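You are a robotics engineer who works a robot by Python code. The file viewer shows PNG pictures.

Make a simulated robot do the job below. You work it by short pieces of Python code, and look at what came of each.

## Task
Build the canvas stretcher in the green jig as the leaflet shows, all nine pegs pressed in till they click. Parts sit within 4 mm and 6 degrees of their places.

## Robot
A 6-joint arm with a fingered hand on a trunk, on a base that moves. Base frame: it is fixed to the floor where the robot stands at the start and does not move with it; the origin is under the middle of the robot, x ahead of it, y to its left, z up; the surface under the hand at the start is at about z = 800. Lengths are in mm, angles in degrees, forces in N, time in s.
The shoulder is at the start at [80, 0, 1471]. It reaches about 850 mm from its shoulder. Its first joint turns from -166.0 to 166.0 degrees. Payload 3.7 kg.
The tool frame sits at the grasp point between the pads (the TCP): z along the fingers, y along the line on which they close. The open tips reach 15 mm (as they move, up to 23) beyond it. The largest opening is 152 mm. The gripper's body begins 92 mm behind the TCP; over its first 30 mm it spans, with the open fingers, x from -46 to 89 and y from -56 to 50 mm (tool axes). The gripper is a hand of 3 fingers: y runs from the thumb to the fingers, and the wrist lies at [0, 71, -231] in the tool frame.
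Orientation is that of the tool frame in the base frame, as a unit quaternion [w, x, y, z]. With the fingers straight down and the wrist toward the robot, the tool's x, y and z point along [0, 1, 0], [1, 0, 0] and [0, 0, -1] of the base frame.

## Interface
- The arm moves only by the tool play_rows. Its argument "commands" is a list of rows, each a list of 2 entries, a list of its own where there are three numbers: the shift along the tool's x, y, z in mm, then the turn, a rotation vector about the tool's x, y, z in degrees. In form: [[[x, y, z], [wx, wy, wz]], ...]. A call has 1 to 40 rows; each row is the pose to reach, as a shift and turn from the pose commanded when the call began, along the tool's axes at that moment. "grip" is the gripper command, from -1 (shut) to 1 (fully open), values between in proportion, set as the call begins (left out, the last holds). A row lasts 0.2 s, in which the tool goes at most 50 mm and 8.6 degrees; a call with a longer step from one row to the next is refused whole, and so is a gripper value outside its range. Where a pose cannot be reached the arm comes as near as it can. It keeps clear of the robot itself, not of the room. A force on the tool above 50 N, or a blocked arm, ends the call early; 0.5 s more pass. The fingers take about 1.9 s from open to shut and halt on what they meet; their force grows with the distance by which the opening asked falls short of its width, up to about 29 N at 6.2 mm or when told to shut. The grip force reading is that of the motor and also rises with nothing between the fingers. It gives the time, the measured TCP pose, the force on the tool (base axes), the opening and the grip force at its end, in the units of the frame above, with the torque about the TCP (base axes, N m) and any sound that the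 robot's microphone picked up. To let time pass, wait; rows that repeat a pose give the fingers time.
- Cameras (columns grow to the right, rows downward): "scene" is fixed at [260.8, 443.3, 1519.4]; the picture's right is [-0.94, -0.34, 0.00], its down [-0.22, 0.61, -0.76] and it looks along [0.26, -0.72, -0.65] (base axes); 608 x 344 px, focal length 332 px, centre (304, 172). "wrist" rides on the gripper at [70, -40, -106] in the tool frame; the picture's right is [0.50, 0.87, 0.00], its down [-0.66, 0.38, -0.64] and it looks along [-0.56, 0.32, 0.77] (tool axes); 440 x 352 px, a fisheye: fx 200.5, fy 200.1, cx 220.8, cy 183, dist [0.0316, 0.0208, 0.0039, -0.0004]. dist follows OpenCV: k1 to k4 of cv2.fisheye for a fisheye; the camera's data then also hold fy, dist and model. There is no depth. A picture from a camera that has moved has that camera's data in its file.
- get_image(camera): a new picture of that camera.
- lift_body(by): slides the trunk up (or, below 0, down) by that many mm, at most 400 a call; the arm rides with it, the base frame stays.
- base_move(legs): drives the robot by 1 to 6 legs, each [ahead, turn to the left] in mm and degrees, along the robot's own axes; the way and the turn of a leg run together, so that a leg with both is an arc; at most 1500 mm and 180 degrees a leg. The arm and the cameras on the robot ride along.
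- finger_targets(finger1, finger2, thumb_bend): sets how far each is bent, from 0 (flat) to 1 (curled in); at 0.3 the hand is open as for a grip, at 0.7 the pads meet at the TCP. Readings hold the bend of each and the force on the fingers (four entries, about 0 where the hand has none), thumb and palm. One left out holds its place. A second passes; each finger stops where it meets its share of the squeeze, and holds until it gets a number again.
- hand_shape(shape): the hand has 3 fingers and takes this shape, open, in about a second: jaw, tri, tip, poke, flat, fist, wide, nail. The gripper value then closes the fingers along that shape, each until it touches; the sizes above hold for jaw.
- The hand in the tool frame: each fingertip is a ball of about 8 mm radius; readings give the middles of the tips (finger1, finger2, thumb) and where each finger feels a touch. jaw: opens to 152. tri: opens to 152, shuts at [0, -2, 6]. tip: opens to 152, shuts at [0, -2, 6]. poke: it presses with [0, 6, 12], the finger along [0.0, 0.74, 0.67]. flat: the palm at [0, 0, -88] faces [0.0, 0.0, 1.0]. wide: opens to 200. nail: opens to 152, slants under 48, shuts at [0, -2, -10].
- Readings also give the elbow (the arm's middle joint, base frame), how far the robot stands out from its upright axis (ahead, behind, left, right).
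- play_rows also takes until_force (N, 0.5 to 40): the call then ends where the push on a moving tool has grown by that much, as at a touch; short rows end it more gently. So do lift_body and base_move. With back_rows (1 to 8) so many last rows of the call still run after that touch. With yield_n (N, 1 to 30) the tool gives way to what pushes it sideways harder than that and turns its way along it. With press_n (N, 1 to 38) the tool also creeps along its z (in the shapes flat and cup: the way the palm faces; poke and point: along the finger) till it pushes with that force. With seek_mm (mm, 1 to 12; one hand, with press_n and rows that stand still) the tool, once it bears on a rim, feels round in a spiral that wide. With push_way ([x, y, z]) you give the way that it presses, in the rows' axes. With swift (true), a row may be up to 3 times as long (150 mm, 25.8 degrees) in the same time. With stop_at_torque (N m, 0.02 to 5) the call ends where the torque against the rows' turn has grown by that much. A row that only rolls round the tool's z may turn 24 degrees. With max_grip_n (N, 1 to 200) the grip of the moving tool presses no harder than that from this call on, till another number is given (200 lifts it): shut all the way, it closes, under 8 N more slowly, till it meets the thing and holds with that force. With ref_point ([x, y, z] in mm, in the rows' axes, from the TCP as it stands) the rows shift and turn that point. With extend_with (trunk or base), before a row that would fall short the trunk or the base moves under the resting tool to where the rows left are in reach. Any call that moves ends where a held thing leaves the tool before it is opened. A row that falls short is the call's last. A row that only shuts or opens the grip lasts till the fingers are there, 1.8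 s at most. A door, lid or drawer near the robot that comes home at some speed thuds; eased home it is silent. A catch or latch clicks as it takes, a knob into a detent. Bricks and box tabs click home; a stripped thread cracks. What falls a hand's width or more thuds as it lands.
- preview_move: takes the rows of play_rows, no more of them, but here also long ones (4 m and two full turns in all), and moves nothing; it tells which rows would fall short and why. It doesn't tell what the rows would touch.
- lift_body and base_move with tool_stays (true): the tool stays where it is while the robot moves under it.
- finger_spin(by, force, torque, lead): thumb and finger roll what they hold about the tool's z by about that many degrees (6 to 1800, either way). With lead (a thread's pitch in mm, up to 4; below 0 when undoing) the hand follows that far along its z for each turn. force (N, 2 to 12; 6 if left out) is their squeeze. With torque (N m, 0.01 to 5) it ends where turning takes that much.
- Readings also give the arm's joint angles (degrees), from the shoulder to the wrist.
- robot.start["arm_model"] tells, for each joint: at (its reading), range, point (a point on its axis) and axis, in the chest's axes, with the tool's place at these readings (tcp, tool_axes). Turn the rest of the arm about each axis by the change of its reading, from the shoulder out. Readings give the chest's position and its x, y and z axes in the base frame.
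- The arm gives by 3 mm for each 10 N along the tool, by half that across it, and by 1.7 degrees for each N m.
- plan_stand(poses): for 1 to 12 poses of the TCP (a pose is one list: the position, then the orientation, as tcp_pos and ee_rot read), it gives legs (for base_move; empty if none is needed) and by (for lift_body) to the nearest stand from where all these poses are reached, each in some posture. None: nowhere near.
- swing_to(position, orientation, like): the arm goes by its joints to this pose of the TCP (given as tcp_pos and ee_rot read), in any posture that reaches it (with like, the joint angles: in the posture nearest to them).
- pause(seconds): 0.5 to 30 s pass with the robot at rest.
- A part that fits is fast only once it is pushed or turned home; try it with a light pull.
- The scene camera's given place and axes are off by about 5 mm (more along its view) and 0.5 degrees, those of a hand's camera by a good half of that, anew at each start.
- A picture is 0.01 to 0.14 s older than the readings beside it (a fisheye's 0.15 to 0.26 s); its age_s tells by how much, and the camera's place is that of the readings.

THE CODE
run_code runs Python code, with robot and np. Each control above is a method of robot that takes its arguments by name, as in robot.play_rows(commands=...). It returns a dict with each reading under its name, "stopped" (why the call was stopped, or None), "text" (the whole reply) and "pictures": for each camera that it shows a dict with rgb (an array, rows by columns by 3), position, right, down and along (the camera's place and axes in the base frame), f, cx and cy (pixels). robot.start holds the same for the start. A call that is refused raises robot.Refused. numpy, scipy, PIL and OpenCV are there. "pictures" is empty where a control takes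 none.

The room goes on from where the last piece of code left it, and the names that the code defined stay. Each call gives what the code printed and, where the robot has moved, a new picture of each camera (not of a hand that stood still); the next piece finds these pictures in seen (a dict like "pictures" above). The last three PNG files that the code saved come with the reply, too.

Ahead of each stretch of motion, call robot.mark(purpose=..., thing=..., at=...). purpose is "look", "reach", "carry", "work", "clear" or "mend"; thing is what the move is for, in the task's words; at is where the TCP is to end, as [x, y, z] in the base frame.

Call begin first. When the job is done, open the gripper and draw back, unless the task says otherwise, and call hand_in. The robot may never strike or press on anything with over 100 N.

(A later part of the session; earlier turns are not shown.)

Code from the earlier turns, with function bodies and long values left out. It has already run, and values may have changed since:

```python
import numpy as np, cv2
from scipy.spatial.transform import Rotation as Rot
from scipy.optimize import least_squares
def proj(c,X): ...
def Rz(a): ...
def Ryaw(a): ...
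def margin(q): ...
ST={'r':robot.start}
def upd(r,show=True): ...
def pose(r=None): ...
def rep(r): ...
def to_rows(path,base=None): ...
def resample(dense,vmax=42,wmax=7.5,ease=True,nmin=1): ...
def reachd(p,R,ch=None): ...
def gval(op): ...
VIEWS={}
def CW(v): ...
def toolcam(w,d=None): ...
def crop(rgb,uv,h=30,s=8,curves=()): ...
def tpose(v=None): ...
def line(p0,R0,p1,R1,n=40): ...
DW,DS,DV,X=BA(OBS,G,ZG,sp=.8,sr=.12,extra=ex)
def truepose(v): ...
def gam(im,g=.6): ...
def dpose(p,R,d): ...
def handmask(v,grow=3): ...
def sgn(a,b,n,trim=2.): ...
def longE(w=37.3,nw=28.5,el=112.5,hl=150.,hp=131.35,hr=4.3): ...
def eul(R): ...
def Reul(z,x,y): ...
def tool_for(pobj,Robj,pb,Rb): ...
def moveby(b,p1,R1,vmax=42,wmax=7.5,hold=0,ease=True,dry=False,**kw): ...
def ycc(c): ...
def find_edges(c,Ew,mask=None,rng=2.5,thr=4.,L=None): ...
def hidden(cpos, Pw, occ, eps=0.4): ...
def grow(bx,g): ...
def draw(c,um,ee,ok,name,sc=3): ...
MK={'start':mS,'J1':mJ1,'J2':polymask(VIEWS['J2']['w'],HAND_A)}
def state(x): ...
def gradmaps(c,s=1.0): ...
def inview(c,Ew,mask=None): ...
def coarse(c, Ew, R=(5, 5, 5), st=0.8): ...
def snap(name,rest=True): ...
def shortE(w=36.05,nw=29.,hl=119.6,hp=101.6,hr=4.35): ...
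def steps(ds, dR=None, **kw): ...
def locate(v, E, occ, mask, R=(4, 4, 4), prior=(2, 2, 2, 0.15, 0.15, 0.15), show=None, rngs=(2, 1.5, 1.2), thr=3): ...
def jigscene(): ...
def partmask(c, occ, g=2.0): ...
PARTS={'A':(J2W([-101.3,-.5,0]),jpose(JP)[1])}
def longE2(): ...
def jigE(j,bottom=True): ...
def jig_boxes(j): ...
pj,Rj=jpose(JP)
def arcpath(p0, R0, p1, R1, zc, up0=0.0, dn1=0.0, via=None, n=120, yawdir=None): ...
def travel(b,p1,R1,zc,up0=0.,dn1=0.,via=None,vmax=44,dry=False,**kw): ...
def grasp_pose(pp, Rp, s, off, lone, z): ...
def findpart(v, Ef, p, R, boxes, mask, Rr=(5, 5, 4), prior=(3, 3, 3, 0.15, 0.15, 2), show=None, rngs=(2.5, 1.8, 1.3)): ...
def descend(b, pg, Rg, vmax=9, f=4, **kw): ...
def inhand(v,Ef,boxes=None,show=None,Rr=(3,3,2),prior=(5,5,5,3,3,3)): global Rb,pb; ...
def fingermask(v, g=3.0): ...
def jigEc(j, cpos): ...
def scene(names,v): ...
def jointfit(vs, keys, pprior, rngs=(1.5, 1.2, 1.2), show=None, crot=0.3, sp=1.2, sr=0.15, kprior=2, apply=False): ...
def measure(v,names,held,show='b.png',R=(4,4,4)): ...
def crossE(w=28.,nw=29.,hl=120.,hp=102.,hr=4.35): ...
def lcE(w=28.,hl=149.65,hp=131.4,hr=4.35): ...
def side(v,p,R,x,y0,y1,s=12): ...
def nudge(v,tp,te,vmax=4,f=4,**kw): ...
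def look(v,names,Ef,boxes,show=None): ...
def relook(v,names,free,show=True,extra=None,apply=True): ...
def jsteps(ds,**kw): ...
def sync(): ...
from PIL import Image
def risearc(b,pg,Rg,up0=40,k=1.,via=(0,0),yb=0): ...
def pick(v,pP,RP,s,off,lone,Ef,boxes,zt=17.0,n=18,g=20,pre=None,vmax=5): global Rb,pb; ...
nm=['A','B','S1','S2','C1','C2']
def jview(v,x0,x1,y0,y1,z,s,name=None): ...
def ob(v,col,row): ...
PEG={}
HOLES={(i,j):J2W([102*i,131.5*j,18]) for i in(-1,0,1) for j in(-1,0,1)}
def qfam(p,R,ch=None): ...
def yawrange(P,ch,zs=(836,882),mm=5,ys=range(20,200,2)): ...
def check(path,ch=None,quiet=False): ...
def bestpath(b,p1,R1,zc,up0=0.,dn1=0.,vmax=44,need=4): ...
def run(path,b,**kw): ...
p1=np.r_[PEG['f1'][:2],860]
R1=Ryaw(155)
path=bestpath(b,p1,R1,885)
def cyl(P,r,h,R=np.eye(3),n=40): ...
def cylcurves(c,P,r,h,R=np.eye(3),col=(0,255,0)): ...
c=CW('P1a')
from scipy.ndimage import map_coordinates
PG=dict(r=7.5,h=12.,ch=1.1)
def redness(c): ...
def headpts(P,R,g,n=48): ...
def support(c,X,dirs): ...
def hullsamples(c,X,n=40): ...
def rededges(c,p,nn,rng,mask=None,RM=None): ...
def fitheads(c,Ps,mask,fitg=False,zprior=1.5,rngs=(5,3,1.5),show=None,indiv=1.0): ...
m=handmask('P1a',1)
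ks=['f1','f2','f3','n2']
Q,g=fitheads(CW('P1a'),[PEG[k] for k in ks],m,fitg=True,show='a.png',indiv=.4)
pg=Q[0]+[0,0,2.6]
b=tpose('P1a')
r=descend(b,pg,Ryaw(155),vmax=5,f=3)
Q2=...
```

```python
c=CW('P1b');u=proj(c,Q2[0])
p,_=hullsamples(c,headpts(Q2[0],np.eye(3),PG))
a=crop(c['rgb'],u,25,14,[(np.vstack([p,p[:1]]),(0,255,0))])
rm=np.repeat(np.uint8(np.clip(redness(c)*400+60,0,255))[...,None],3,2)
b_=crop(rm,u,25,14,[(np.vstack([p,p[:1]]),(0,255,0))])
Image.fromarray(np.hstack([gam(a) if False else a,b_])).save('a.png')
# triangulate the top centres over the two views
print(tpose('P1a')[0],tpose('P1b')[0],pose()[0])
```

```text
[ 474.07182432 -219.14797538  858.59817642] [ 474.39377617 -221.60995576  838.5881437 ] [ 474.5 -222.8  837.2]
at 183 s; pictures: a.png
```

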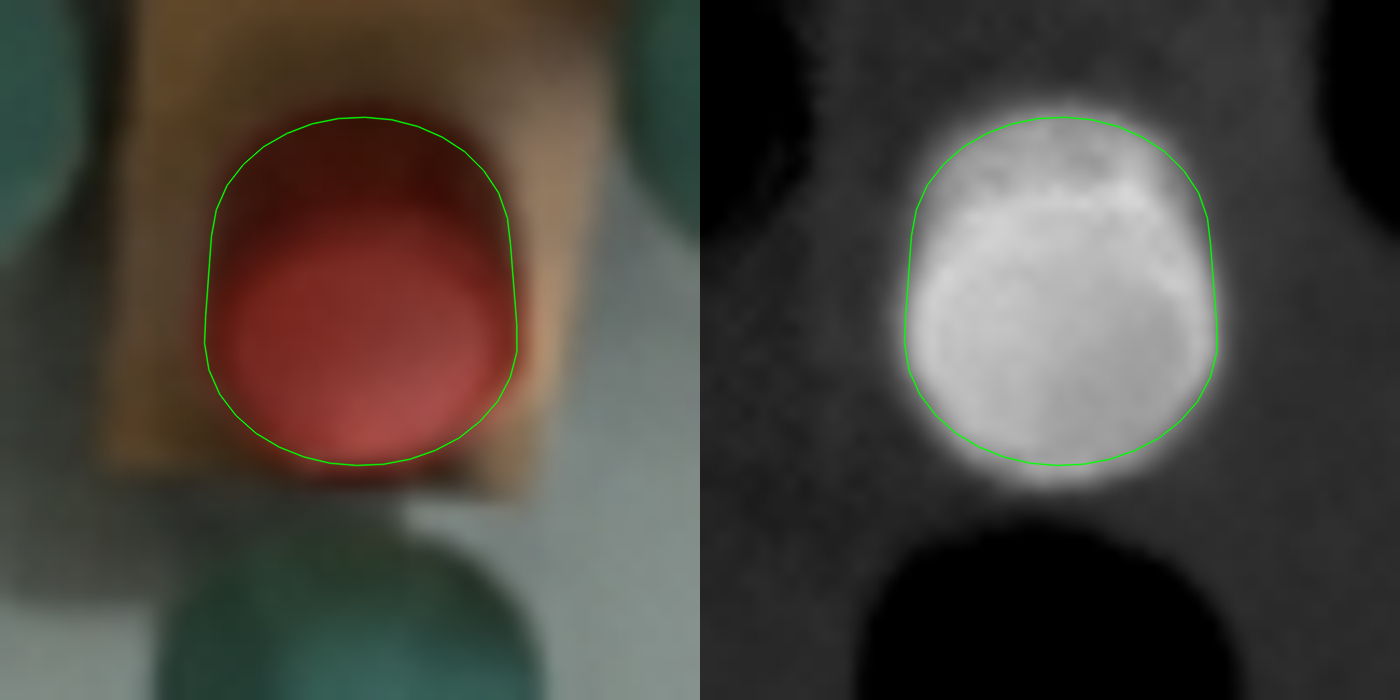

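```python
PG=dict(r=7.6,h=11.,ch=1.1,r2=7.2)
def headpts(P,R,g,n=48):
    a=np.linspace(0,2*np.pi,n,endpoint=False);u=np.c_[np.cos(a),np.sin(a),0*a]
    X=np.vstack([u*(g['r']-g['ch']),u*g['r']-[0,0,g['ch']],u*g['r2']-[0,0,g['h']]])
    return P+X@R.T
def notshank(c,P,u,g,L=14.2,R=np.eye(3)):
    t,bm=cyl(P-R[:,2]*g['h'],4.,max(L-g['h'],.1),R);h=cv2.convexHull(proj(c,bm).astype(np.float32))
    return np.array([cv2.pointPolygonTest(h,(float(a),float(b_)),True)<-1.5 for a,b_ in u])
VS={'P1a':['f1','f2','f3','n2'],'P1b':['f1','f2','f3','n2'],'S2h':['f5','f4'],'S1a':['f1','f2','f4','f5','n4'],'C1a':['f3','f4','n2','n3']}
keys=list(PG);pk=list(PEG);x=np.r_[[PG[k] for k in keys],np.zeros(3*len(VS)),np.zeros(2*9)];x0=x.copy()
x[4:7]=[-1.7,-.4,-1];x[7:10]=[-2,0,-.5]
def st(x):
    g=dict(zip(keys,x[:4]));T={v:x[4+3*i:7+3*i] for i,v in enumerate(VS)};o=x[4+3*len(VS):].reshape(9,2)
    return g,{(v,k):PEG[k]+T[v]+np.r_[o[pk.index(k)],0] for v in VS for k in VS[v]},T,o
for rng in(4,2.5,1.5):
    g,Q_,T,o=st(x);F=[]
    for v in VS:
        c=CW(v);RM=redness(c);m=handmask(v,1)
        for k in VS[v]:
            p,nn=hullsamples(c,headpts(Q_[v,k],np.eye(3),g));u,ok=rededges(c,p,nn,rng,m,RM);ok&=notshank(c,Q_[v,k],u,g);F.append((v,k,c,u[ok],nn[ok]))
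    def f(x):
        g,Q_,T,o=st(x)
        return np.concatenate([(support(c,headpts(Q_[v,k],np.eye(3),g),nn)-(u*nn).sum(1))/.3 for v,k,c,u,nn in F]+[(x[:4]-x0[:4])/2,x[4:4+3*len(VS)]/2,o.ravel()/.5])
    s=least_squares(f,x,loss='soft_l1');x=s.x
g,Q_,T,o=st(x);print(g,{v:np.round(t,1) for v,t in T.items()},np.round(o,1),np.sqrt(np.mean(s.fun**2))*.3)
ims=[]
for v,k in(('P1b','f1'),('P1b','n2'),('S2h','f5'),('C1a','f4')):
    c=CW(v);p,_=hullsamples(c,headpts(Q_[v,k],np.eye(3),g));ims.append(crop(c['rgb'],proj(c,Q_[v,k]),22,7,[(np.vstack([p,p[:1]]),(0,255,0))]))
Image.fromarray(np.hstack(ims)).save('a.png')
pt,Rt=tpose('P1b');print('peg top in tool',np.round(Rt.T@(Q_['P1b','f1']-pt),2))
```

```text
{'r': np.float64(7.673421829399325), 'h': np.float64(11.006137714910775), 'ch': np.float64(-1.0048769700148567e-07), 'r2': np.float64(6.4518729355887)} {'P1a': array([-1.1, -0.5, -2.5]), 'P1b': array([-1.3, -0.7, -0.8]), 'S2h': array([-0.1, -0.5, -0. ]), 'S1a': array([-0.9,  0.8, -0.8]), 'C1a': array([-0.3, -0.3,  1. ])} [[ 0.1 -0.2]
 [-0.  -0.2]
 [-0.3  0.1]
 [-0.6 -0.2]
 [-1.1  0.2]
 [ 0.8  0. ]
 [ 0.2  0.1]
 [ 0.3 -0. ]
 [ 0.   0. ]] 0.3897338636683367
peg top in tool [-0.72  1.05  4.55]
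at 183 s; pictures: a.png
```

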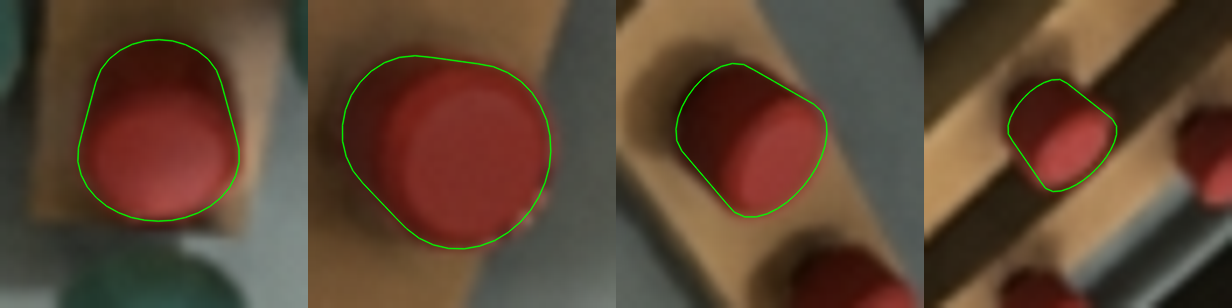

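```python
PG=dict(r=7.67,h=11.,ch=0.2,r2=6.5)
for k,oo in zip(pk,o): PEG[k]=PEG[k]+np.r_[oo,0]+[-.8,-.3,-.5]
row=[[-.8,1.1,2.1],[0,0,0]]
r=upd(robot.play_rows(commands=[row,row,row,row],grip=gval(5),max_grip_n=10))
w=snap('P1c');rep(ST['r']);DV['P1c']=np.zeros(6)
c=CW('P1c');Image.fromarray(crop(c['rgb'],[219,170],45,11)).save('a.png')
```

```text
t=183.8 stop=None p=[ 472.2 -222.3  833.5] yaw=154.84 zax=[-0.13 -0.22] F=[-3.5, 0.1, 0.8] M=[0.0, 0.04, -0.12] open=20.7 gf=10.4 ff=[6.8, 3.7, 0.0, 0.1, 4.5, 0.1] tips=[[15.8, 9.3, 6.5], [-11.5, 7.3, 3.3], [0.5, -14.1, 3.8]] q=[-57.2, 6.6, 0.0, 114.9, -35.4, -98.9, -130.2] ch=[82.9, -357.8, 1293.2]
   >> mean force: [-2.05, -0.65, 0.43]
   >> touch: [[17.2, 4.1, 14.8], [-5.8, 2.7, 3.9], [0.8, -8.2, 5.9]]
   >> joints allow a turn about the tool's z of: [30.0, -40.0]
t=184.3 stop=None p=[ 472.3 -222.3  834. ] yaw=154.84 zax=[-0.13 -0.22] F=[-1.7, -1.1, 0.1] M=[-0.06, 0.08, -0.09] open=17.5 gf=9.6 ff=[7.9, 5.6, 0.0, 0.0, 6.7, 0.0] tips=[[15.8, 9.3, 6.5], [-11.1, 6.4, 3.8], [0.1, -14.3, 4.5]] q=[-57.2, 6.7, 0.0, 114.9, -35.4, -99.0, -130.2] ch=[82.8, -357.8, 1293.2]
   >> mean force: [-2.63, -0.8, 0.17]
   >> touch: [[16.6, 3.7, 15.8], [-5.7, 2.9, 4.8], [-1.2, -8.9, 5.2]]
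at 184 s; pictures: scene, wrist, a.png
```

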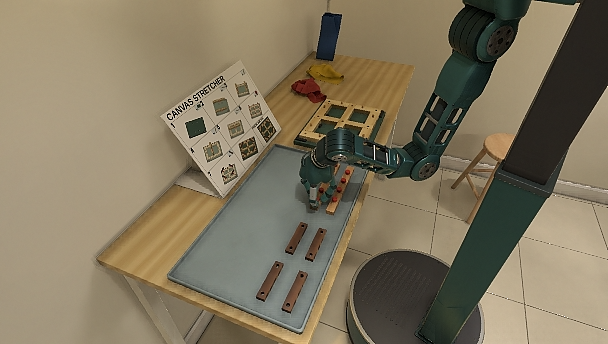

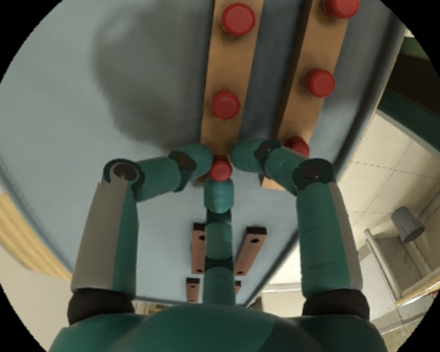

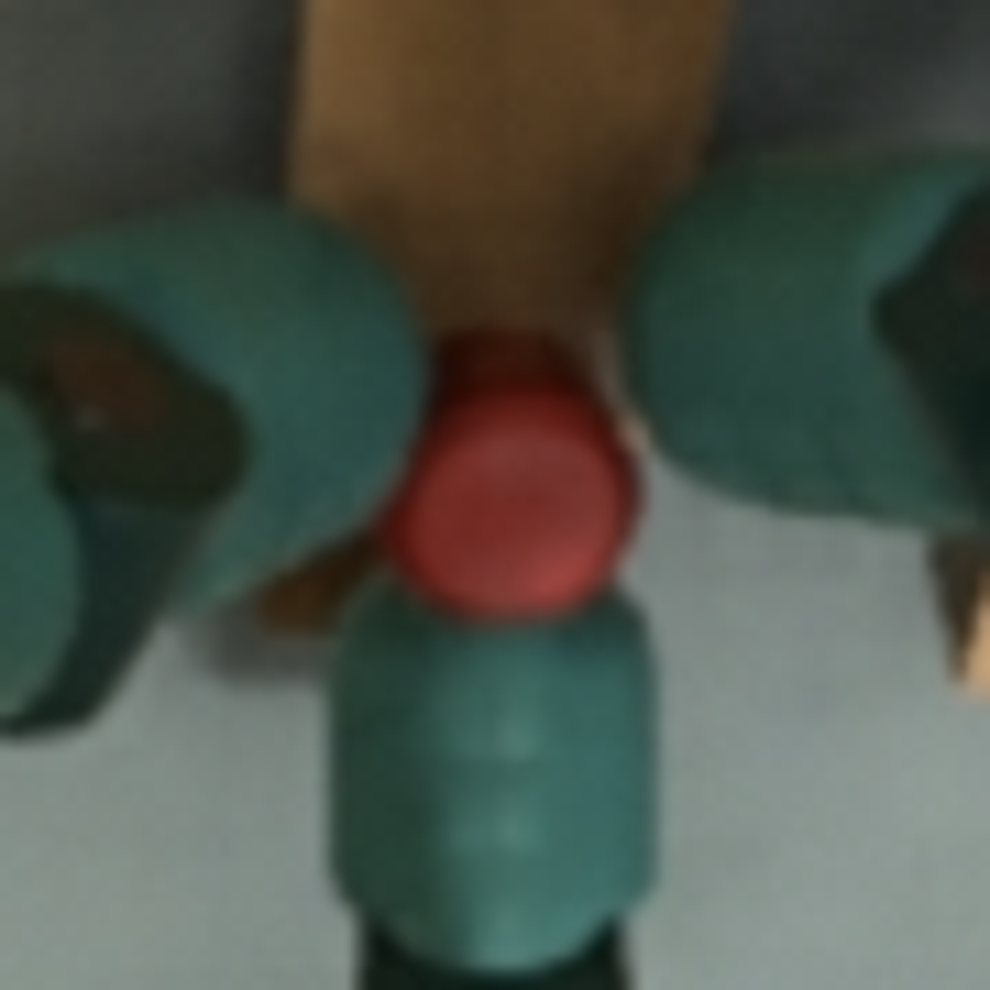

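```python
robot.mark(purpose='carry',thing='first red peg',at=[float(x) for x in HOLES[0,0]+[0,0,13]])
r=steps([(0,0,1.8),(0,0,3.2),(0,0,3.2)])
w=snap('P1d');rep(ST['r']);DV['P1d']=np.zeros(6)
c=CW('P1d');Image.fromarray(crop(c['rgb'],[219,170],45,11)).save('a.png')
```

```text
t=185.0 stop=None p=[ 474.3 -221.2  838.6] yaw=154.93 zax=[-0.04 -0.16] F=[0.0, -0.8, -0.3] M=[-0.02, 0.01, -0.04] open=16.7 gf=7.0 ff=[7.0, 5.6, 0.0, 0.0, 6.1, 0.1] tips=[[12.7, 7.2, 5.2], [-11.1, 6.4, 3.8], [-0.5, -12.9, 4.7]] q=[-57.2, 7.1, 0.0, 115.2, -35.4, -99.3, -130.6] ch=[83.3, -357.8, 1293.2]
   >> touch: [[8.2, 3.9, 4.5], [-6.9, 3.1, 3.6], [0.0, -7.1, 5.7]]
   >> joints allow a turn about the tool's z of: [30.0, -40.0]
   cam-derived [ 476.1 -221.2  837.7] 154.89 [-0.08 -0.08]
t=185.5 stop=None p=[ 474.3 -221.1  838.8] yaw=154.93 zax=[-0.04 -0.16] F=[-1.0, -0.4, -0.6] M=[-0.03, 0.06, 0.0] open=16.7 gf=6.8 ff=[5.5, 4.5, 0.0, 0.0, 4.9, 0.0] tips=[[12.7, 7.2, 5.2], [-11.1, 6.4, 3.8], [-0.5, -12.9, 4.7]] q=[-57.2, 7.1, 0.0, 115.3, -35.4, -99.3, -130.7] ch=[83.3, -357.7, 1293.2]
   >> mean force: [-0.87, -0.61, -0.59]
   >> touch: [[8.4, 3.9, 4.0], [-6.2, 2.8, 4.7], [0.1, -8.2, 4.4]]
at 186 s; pictures: scene, wrist, a.png
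```

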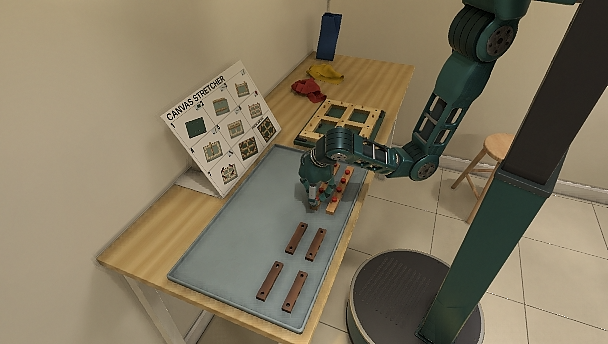

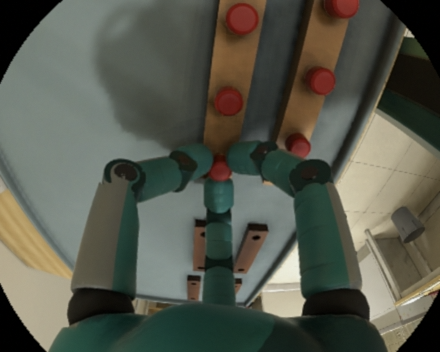

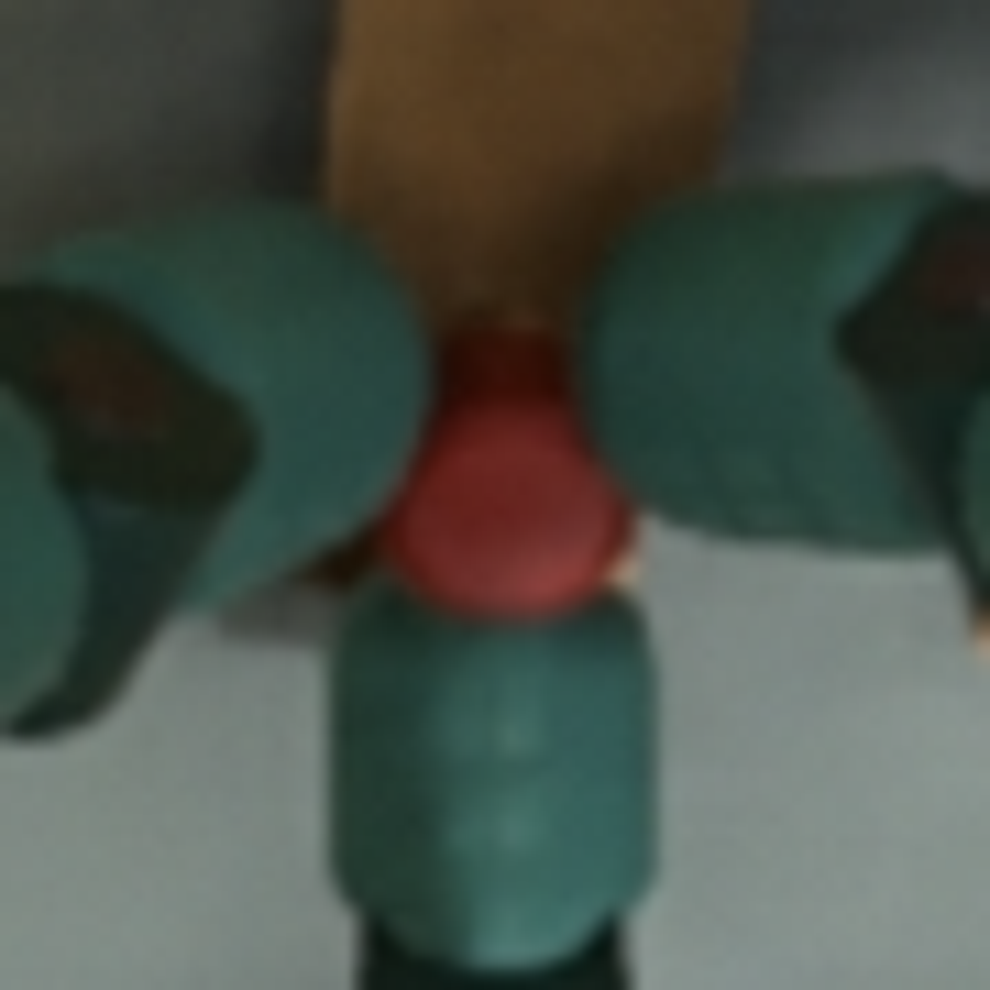

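```python
b=tpose('P1d');HL=lambda k,loc:(lambda P:P[0]+P[1]@np.array(loc,float))(PARTS[k])
H=HL('C2',[0,0,18]);p1=H+[0,0,38];R1=Ryaw(120)
path=bestpath(b,p1,R1,896,up0=22)
r=run(path,b,grip=-1,max_grip_n=12)
w=snap('P1e');rep(ST['r']);DV['P1e']=np.zeros(6)
c=CW('P1e');Image.fromarray(crop(c['rgb'],[219,155],45,11)).save('a.png')
def pegmask(v):
    c=VIEWS[v]['w'];return cv2.dilate((redness(c)>.2).astype(np.uint8),np.ones((7,7),np.uint8))==0
MK['P1e']=fingermask('P1e')&pegmask('P1e');locate('P1e',*scene(nm,'P1e'),MK['P1e'],prior=(2,2,2,.25,.25,.25),show='b.png')
```

```text
rows 14 margin 6.5 reach 425.1 bulge 0
t=189.0 stop=None p=[ 509.3 -659.4  877.8] yaw=120.02 zax=[-0.03  0.11] F=[0.0, 0.1, 0.0] M=[-0.01, 0.0, -0.03] open=16.2 gf=8.4 ff=[4.2, 5.8, 0.0, 0.2, 7.2, 0.0] tips=[[13.2, 7.6, 6.2], [-11.1, 6.4, 3.8], [-0.5, -12.9, 4.7]] q=[14.7, 19.7, 0.0, 106.3, -16.1, -88.9, -159.5] ch=[83.4, -357.9, 1293.2]
   >> touch: [[7.7, 4.9, 4.8], [-6.2, 3.2, 4.7], [0.2, -6.8, 4.4]]
   >> joints allow a turn about the tool's z of: [60.0, -10.0]
t=189.5 stop=None p=[ 509.3 -659.4  877.7] yaw=120.02 zax=[0. 0.] F=[-0.1, 0.0, -0.2] M=[0.0, 0.02, -0.02] open=16.2 gf=8.4 ff=[4.3, 6.1, 0.0, 0.0, 7.3, 0.1] tips=[[13.2, 7.6, 6.2], [-11.1, 6.4, 3.8], [-0.5, -12.9, 4.7]] q=[14.7, 19.6, 0.0, 106.3, -16.2, -88.8, -159.5] ch=[83.4, -357.9, 1293.2]
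   >> mean force: [-0.21, -0.08, 0.16]
   >> touch: [[8.2, 4.8, 5.3], [-6.1, 2.5, 4.5], [0.0, -7.3, 4.7]]
Traceback (most recent call last):
  File "code125", line 9, in <module>
    MK['P1e']=fingermask('P1e')&pegmask('P1e');locate('P1e',*scene(nm,'P1e'),MK['P1e'],prior=(2,2,2,.25,.25,.25),show='b.png')
                                                             ~~~~~^^^^^^^^^^
  File "code56", line 15, in scene
    E=[xf(E[ok],pj,Rj)]+[xf(MODEL[k][0](),*PARTS[k]) for k in names]
                            ~~~~~~~~~~~^^
  File "code31", line 9, in longE
    E+=[sgn([a*h,b*14,TH],[a*h,b*112,TH],22),sgn([a*h,b*124,HL],[a*h,b*150,HL],6)]
                                             ~~~^^^^^^^^^^^^^^^^^^^^^^^^^^^^^^^^^
  File "code31", line 3, in sgn
    a=np.array(a,float);b=np.array(b,float);L=np.linalg.norm(b-a);t=(b-a)/L
TypeError: float() argument must be a string or a real number, not 'function'
at 189 s; pictures: scene, wrist, a.png
```

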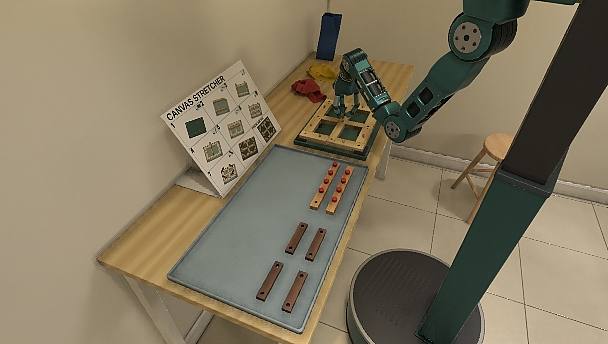

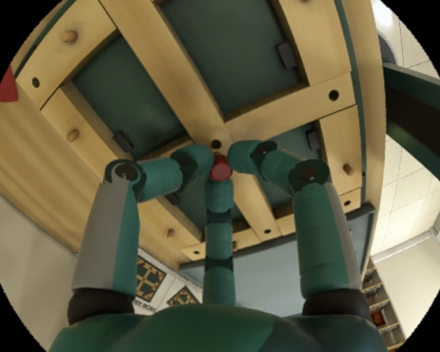

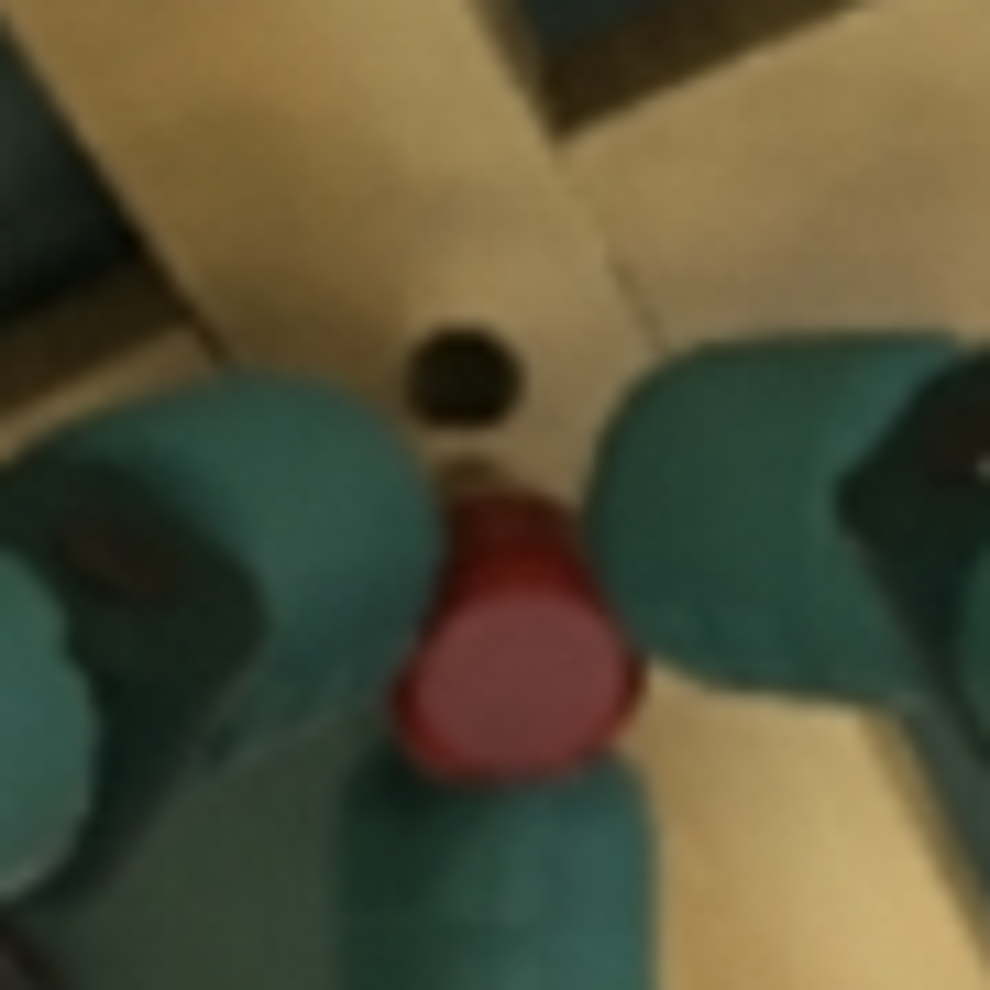

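```python
HL=9.0
HOLE=lambda k,loc:PARTS[k][0]+PARTS[k][1]@np.array(loc,float)
locate('P1e',*scene(nm,'P1e'),MK['P1e'],prior=(2,2,2,.25,.25,.25),show='b.png')
ct=toolcam(VIEWS['P1e']['w']);print(ct['position'])
def pegcurves(c,P,d,L=27.5,rs=4.,rt=2.8):
    # P top centre, d unit axis from top to tip
    d=np.array(d,float);d/=np.linalg.norm(d);e1=np.cross(d,[1,0,0]);e1/=np.linalg.norm(e1);e2=np.cross(d,e1)
    a=np.linspace(0,2*np.pi,41);ring=np.outer(np.cos(a),e1)+np.outer(np.sin(a),e2)
    return [(proj(c,P+d*z+ring*r_),col) for z,r_,col in((0,6.6,(0,255,255)),(1,7.67,(0,255,0)),(11,6.5,(0,255,0)),(L-3,rs,(255,255,0)),(L,rt,(255,255,255)))]
def enh(im,g=.6): return np.uint8(255*(im/255.)**g)
rgb=enh(ct['rgb'])
Image.fromarray(np.hstack([crop(rgb,[219,160],22,16),crop(rgb,[219,160],22,16,pegcurves(ct,np.array([0,0,1.]),[0,0,1]))])).save('a.png')
```

```text
P1e located [ 509.2 -658.3  879.3] 119.96 [ 0.19 -0.15] d [ 0.74  0.47 -1.15  0.07 -0.32  0.01] n 632 inl 0.78
[  67.96285498  -38.45719502 -102.28051877]
at 189 s; pictures: b.png, a.png
```

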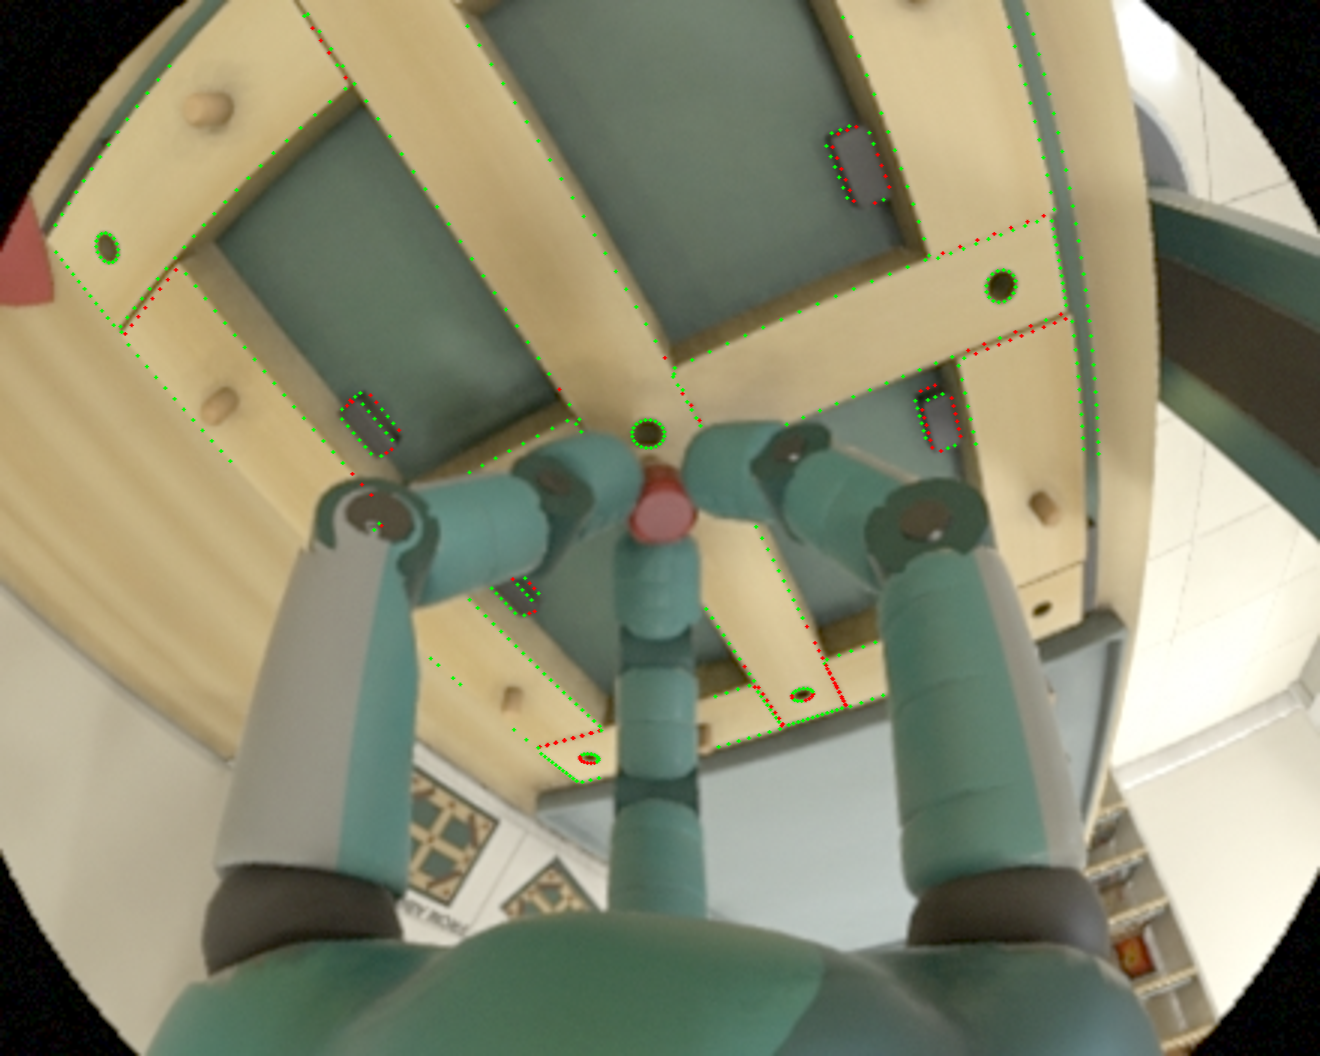

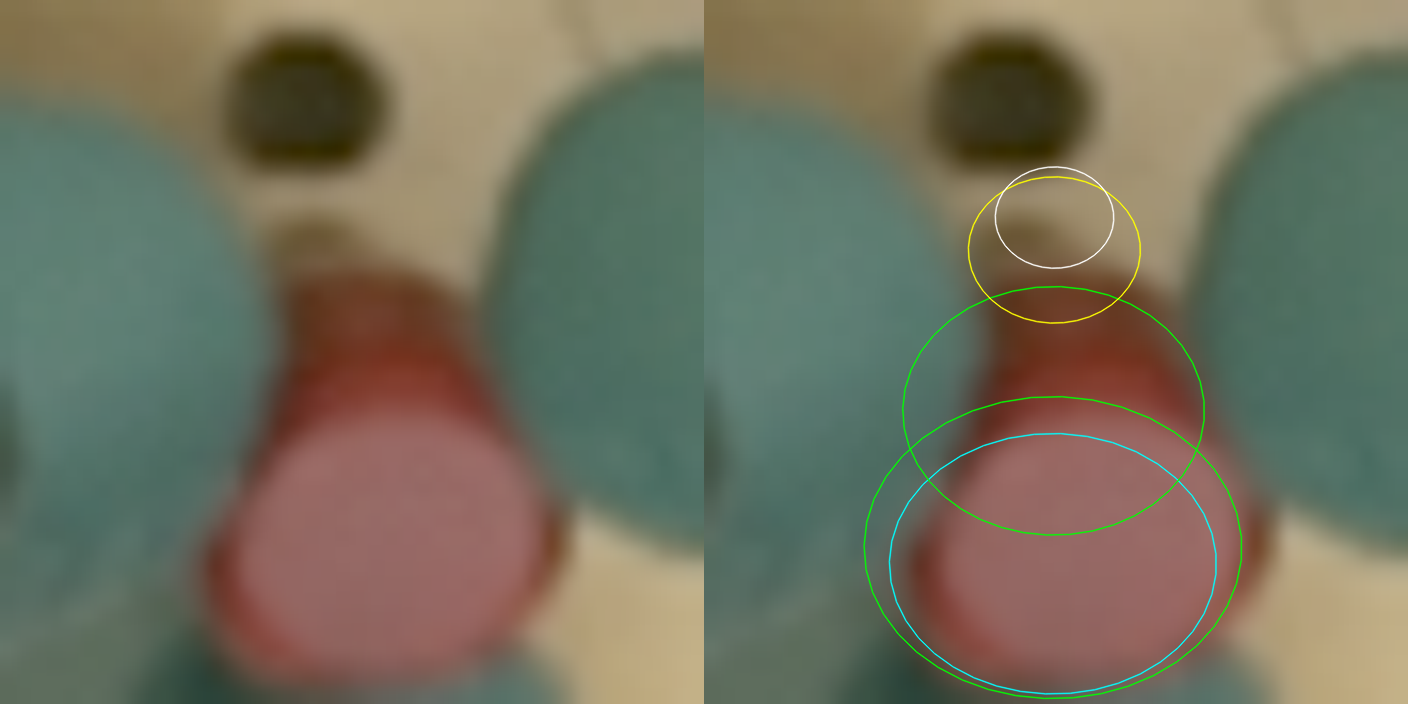

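```python
def circum(T):
    T=np.array(T);A=2*(T[1:,:2]-T[0,:2]);b_=(T[1:,:2]**2).sum(1)-(T[0,:2]**2).sum();return np.r_[np.linalg.solve(A,b_),T[:,2].mean()]
def pegsolve(v,top_px,tip_px,tips,L=27.5,rt=2.6,show='a.png'):
    ct=toolcam(VIEWS[v]['w']);cc=circum(tips)
    def f(x):
        P=x[:3];d=np.r_[x[3:5],1];d/=np.linalg.norm(d);cur=pegcurves(ct,P,d,L,rt=rt)[-1][0]
        k=cur[:,1].argmin();e=np.array([cur[:-1,0].mean(),cur[k,1]])
        return np.r_[(proj(ct,P)-top_px)/.3,(e-tip_px)/.4,((P+d*(cc[2]-P[2])/d[2])-cc)[:2]/.7,x[3:5]/.3]
    s=least_squares(f,[0,0,1,0,0]);P=s.x[:3];d=np.r_[s.x[3:5],1];d/=np.linalg.norm(d)
    print('L',L,'top',np.round(P,2),'tilt',np.round(np.degrees(d[:2]),1),'tip',np.round(P+L*d,2),'res',np.round(s.fun,1))
    if show:
        rgb=enh(ct['rgb']);Image.fromarray(np.hstack([crop(rgb,[219,160],22,16),crop(rgb,[219,160],22,16,pegcurves(ct,P,d,L,rt=rt))])).save(show)
    return P,d
cp=lambda a,b_:np.array([197+a/16-.5,138+b_/16-.5])
for L in(25.5,29,27.5): Pp,dp=pegsolve('P1e',cp(388,548),cp(322,213),ST['r']['fingertips'],L)
pt,Rt=truepose('P1e');print('tip in jig',np.round(Rj.T@(pt+Rt@(Pp+27.5*dp)-pj),2),'hole',np.round(Rj.T@(H-pj),2))
```

```text
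L 25.5 top [1.79 0.8  0.79] tilt [-7.4 -3.3] tip [-1.5  -0.66 26.04] res [ 0.  -0.   0.  -0.  -0.2 -0.2 -0.4 -0.2]
L 29 top [2.06 0.63 0.36] tilt [-10.1  -0.9] tip [-3.06  0.19 28.9 ] res [ 0.  -0.   0.  -0.  -0.2 -0.2 -0.6 -0.1]
L 27.5 top [1.95 0.7  0.54] tilt [-9.1 -1.8] tip [-2.4  -0.17 27.68] res [ 0.  -0.   0.  -0.  -0.2 -0.2 -0.5 -0.1]
tip in jig [ 0.21  0.7  30.05] hole [ 0.24 -1.32 18.01]
at 189 s; pictures: a.png
```

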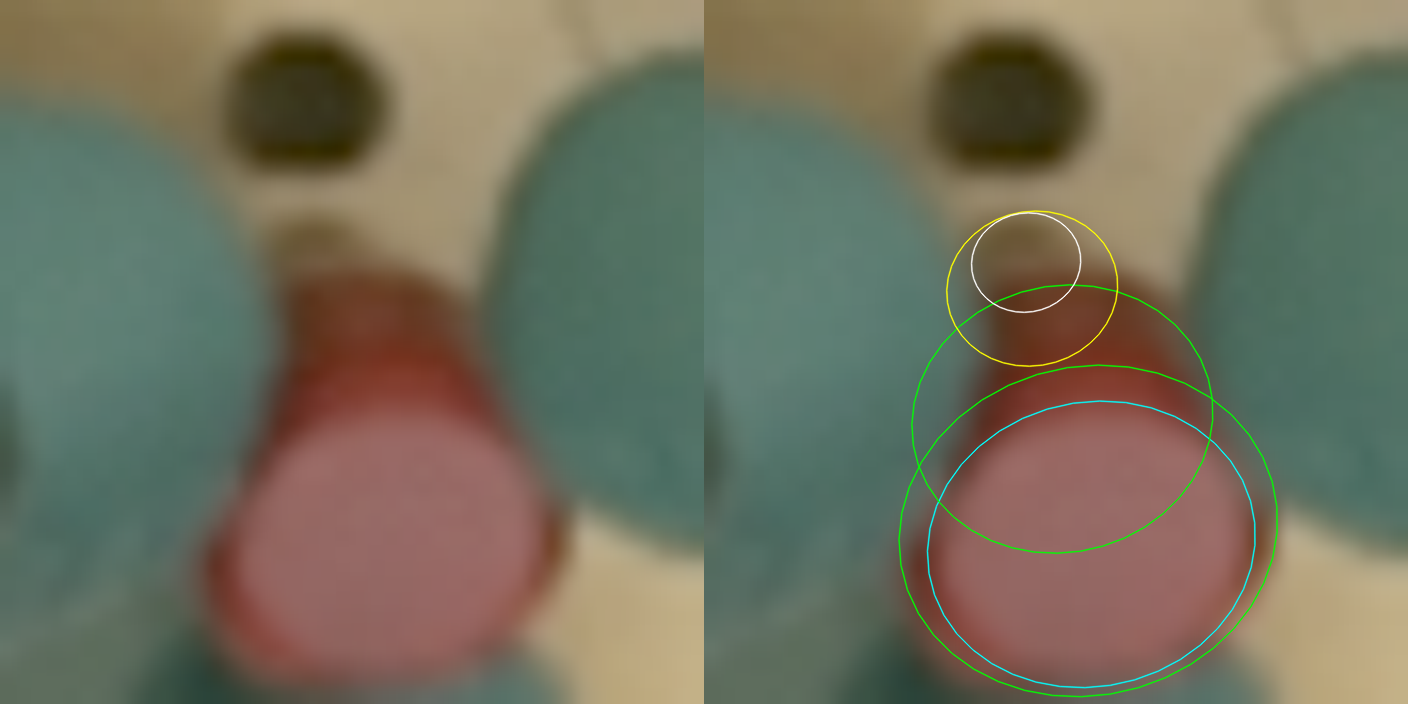

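```python
def upright(Rt,d,frac=1.):
    a=Rt@d;ax_=np.cross(a,[0,0,-1.]);ang=np.arcsin(np.linalg.norm(ax_))
    return Rot.from_rotvec(ax_/max(np.linalg.norm(ax_),1e-9)*ang*frac).as_matrix()@Rt
Lp=27.3;tipT=Pp+Lp*dp
R1=upright(Rt,dp,.9);p1=H+[0,0,3.5]-R1@tipT;print(p1-pt,np.degrees(R1[:2,2]),qfam(p1,R1))
path=resample(line(pt,Rt,p1,R1),5,3.5,ease=False);r=run(path,(pt,Rt),until_force=2)
w=snap('P1f');rep(ST['r']);DV['P1f']=np.zeros(6)
MK['P1f']=fingermask('P1f')&pegmask('P1f');pt,Rt=locate('P1f',*scene(nm,'P1f'),MK['P1f'],prior=(2,2,2,.25,.25,.25))
print('tip in jig',np.round(Rj.T@(pt+Rt@tipT-pj),2),'hole',np.round(Rj.T@(H-pj),2))
def pegshow(v,P,d,L,name='a.png'):
    ct=toolcam(VIEWS[v]['w']);rgb=enh(ct['rgb']);Image.fromarray(np.hstack([crop(rgb,[219,160],22,16),crop(rgb,[219,160],22,16,pegcurves(ct,P,d,L,rt=2.6))])).save(name)
pegshow('P1f',Pp,dp,Lp)
```

```text
[ 3.8599216  -0.79454582 -8.68675719] [-7.86567657 -2.67348479] [  10.43746327   22.7722444     0.           99.16095635  -23.97210648  -90.04907796 -159.88112572]
t=190.6 stop=None p=[ 513.1 -660.6  868. ] yaw=119.97 zax=[-7.89 -2.36] F=[-0.3, 0.1, 0.1] M=[0.03, 0.02, 0.03] open=16.2 gf=8.6 ff=[4.5, 6.8, 0.0, 0.0, 8.0, 0.0] tips=[[13.2, 7.6, 6.2], [-11.1, 6.4, 3.8], [-0.5, -12.9, 4.7]] q=[10.9, 22.8, 0.0, 98.7, -23.5, -89.7, -160.1] ch=[83.5, -357.8, 1293.2]
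   >> touch: [[7.7, 5.0, 5.1], [-6.4, 2.6, 4.0], [-0.3, -7.9, 4.7]]
   >> joints allow a turn about the tool's z of: [60.0, -10.0]
t=191.1 stop=None p=[ 513.1 -660.5  868.5] yaw=119.97 zax=[-7.89 -2.36] F=[-0.5, 0.7, -0.5] M=[-0.01, 0.0, -0.02] open=16.2 gf=8.7 ff=[3.6, 6.2, 0.0, 0.0, 7.3, 0.1] tips=[[13.4, 7.5, 6.1], [-11.1, 6.4, 3.8], [-0.5, -12.9, 4.7]] q=[10.8, 22.8, 0.0, 98.7, -23.5, -89.8, -160.1] ch=[83.4, -357.8, 1293.2]
   >> mean force: [-0.05, 0.19, -0.05]
   >> touch: [[8.6, 4.7, 4.6], [-6.0, 2.9, 4.2], [0.2, -7.0, 4.6]]
P1f located [ 512.8 -659.8  870.2] 119.79 [-7.88 -2.56] d [ 0.74  0.96 -0.78  0.15 -0.3  -0.03] n 608 inl 0.70
tip in jig [-0.02 -2.03 21.06] hole [ 0.24 -1.32 18.01]
at 191 s; pictures: scene, wrist, a.png
```

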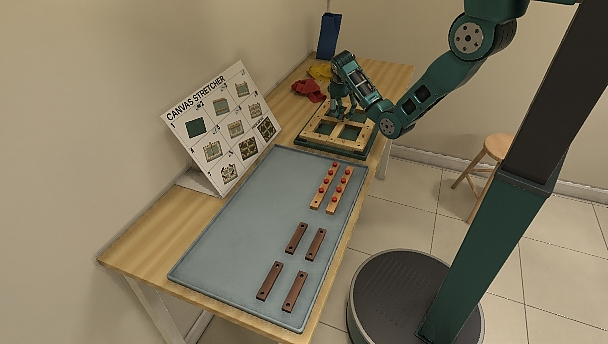

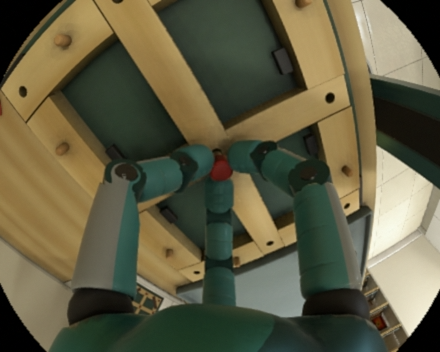

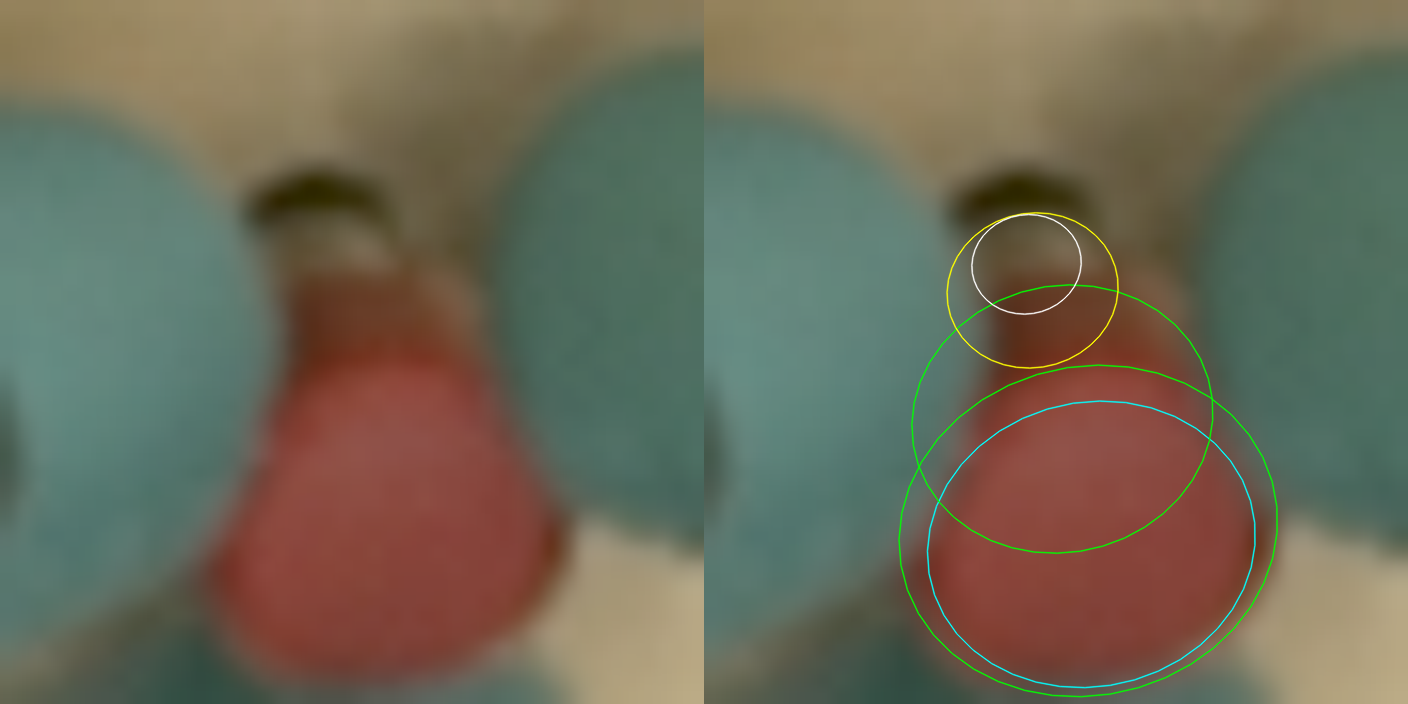

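```python
robot.mark(purpose='work',thing='first red peg',at=[float(x) for x in H+[3,0,11]])
r=jsteps([(.3,.7,-1.5),(.3,.8,-3),(.3,.8,-5),(.3,.8,-7),(.3,.8,-9),(.3,.8,-11),(.3,.8,-13),(.3,.8,-15),(.3,.8,-17)],until_force=2)
def peglook(v,show=True):
    w=snap(v);rep(ST['r']);DV[v]=np.zeros(6)
    MK[v]=fingermask(v)&pegmask(v);pt,Rt=locate(v,*scene(nm,v),MK[v],prior=(2,2,2,.25,.25,.25))
    print('tip in jig',np.round(Rj.T@(pt+Rt@tipT-pj),2),'hole',np.round(Rj.T@(H-pj),2))
    print('fingertips z',[round(float((pt+Rt@np.array(t)-pj)[2]),1) for t in ST['r']['fingertips']])
    if show: pegshow(v,Pp,dp,Lp)
    return pt,Rt
pt,Rt=peglook('P1g')
```

```text
t=193.0 stop=stopped in row 7: the force on the tool changed by as much as was asked; the commanded pose now lies on the row's line, as far along as the tool got p=[ 511.6 -661.5  859.9] yaw=119.97 zax=[-8.   -2.39] F=[0.8, 0.6, -0.6] M=[-0.02, -0.03, 0.01] open=16.2 gf=9.6 ff=[5.0, 7.6, 0.0, 0.1, 7.7, 0.0] tips=[[13.4, 7.5, 6.1], [-11.1, 6.4, 3.8], [-0.7, -11.1, 4.5]] q=[10.8, 22.1, 0.0, 97.9, -23.5, -88.4, -159.5] ch=[83.4, -357.7, 1293.2]
   >> touch: [[9.2, 4.5, 4.9], [-5.8, 3.1, 3.8], [0.1, -6.5, 5.1]]
   >> joints allow a turn about the tool's z of: [60.0, -10.0]
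   >> stopped in row 7: the force on the tool changed by as much as was asked; the commanded pose now lies on the row's line, as far along as the tool got
   cam-derived [ 512.3 -659.8  859.9] 119.92 [-8.01 -2.21]
t=193.5 stop=None p=[ 511.7 -661.5  859.9] yaw=119.97 zax=[-8.   -2.39] F=[-0.1, 0.6, -1.1] M=[0.02, -0.05, 0.01] open=16.2 gf=8.4 ff=[4.1, 7.2, 0.0, 0.1, 7.1, 0.0] tips=[[13.4, 7.5, 6.1], [-11.1, 6.4, 3.8], [-0.7, -11.1, 4.5]] q=[10.8, 22.1, 0.0, 97.9, -23.5, -88.4, -159.5] ch=[83.4, -357.7, 1293.2]
   >> mean force: [0.21, 0.66, -0.44]
   >> touch: [[9.0, 5.5, 5.0], [-6.5, 3.1, 3.9], [0.2, -7.2, 5.0]]
P1g located [ 512.4 -659.1  861.3] 119.75 [-7.9  -2.49] d [ 1.22  1.75 -0.71  0.19 -0.3   0.02] n 562 inl 0.67
tip in jig [-0.48 -1.27 12.16] hole [ 0.24 -1.32 18.01]
fingertips z [35.8, 34.6, 34.8]
at 193 s; pictures: scene, wrist, a.png
```

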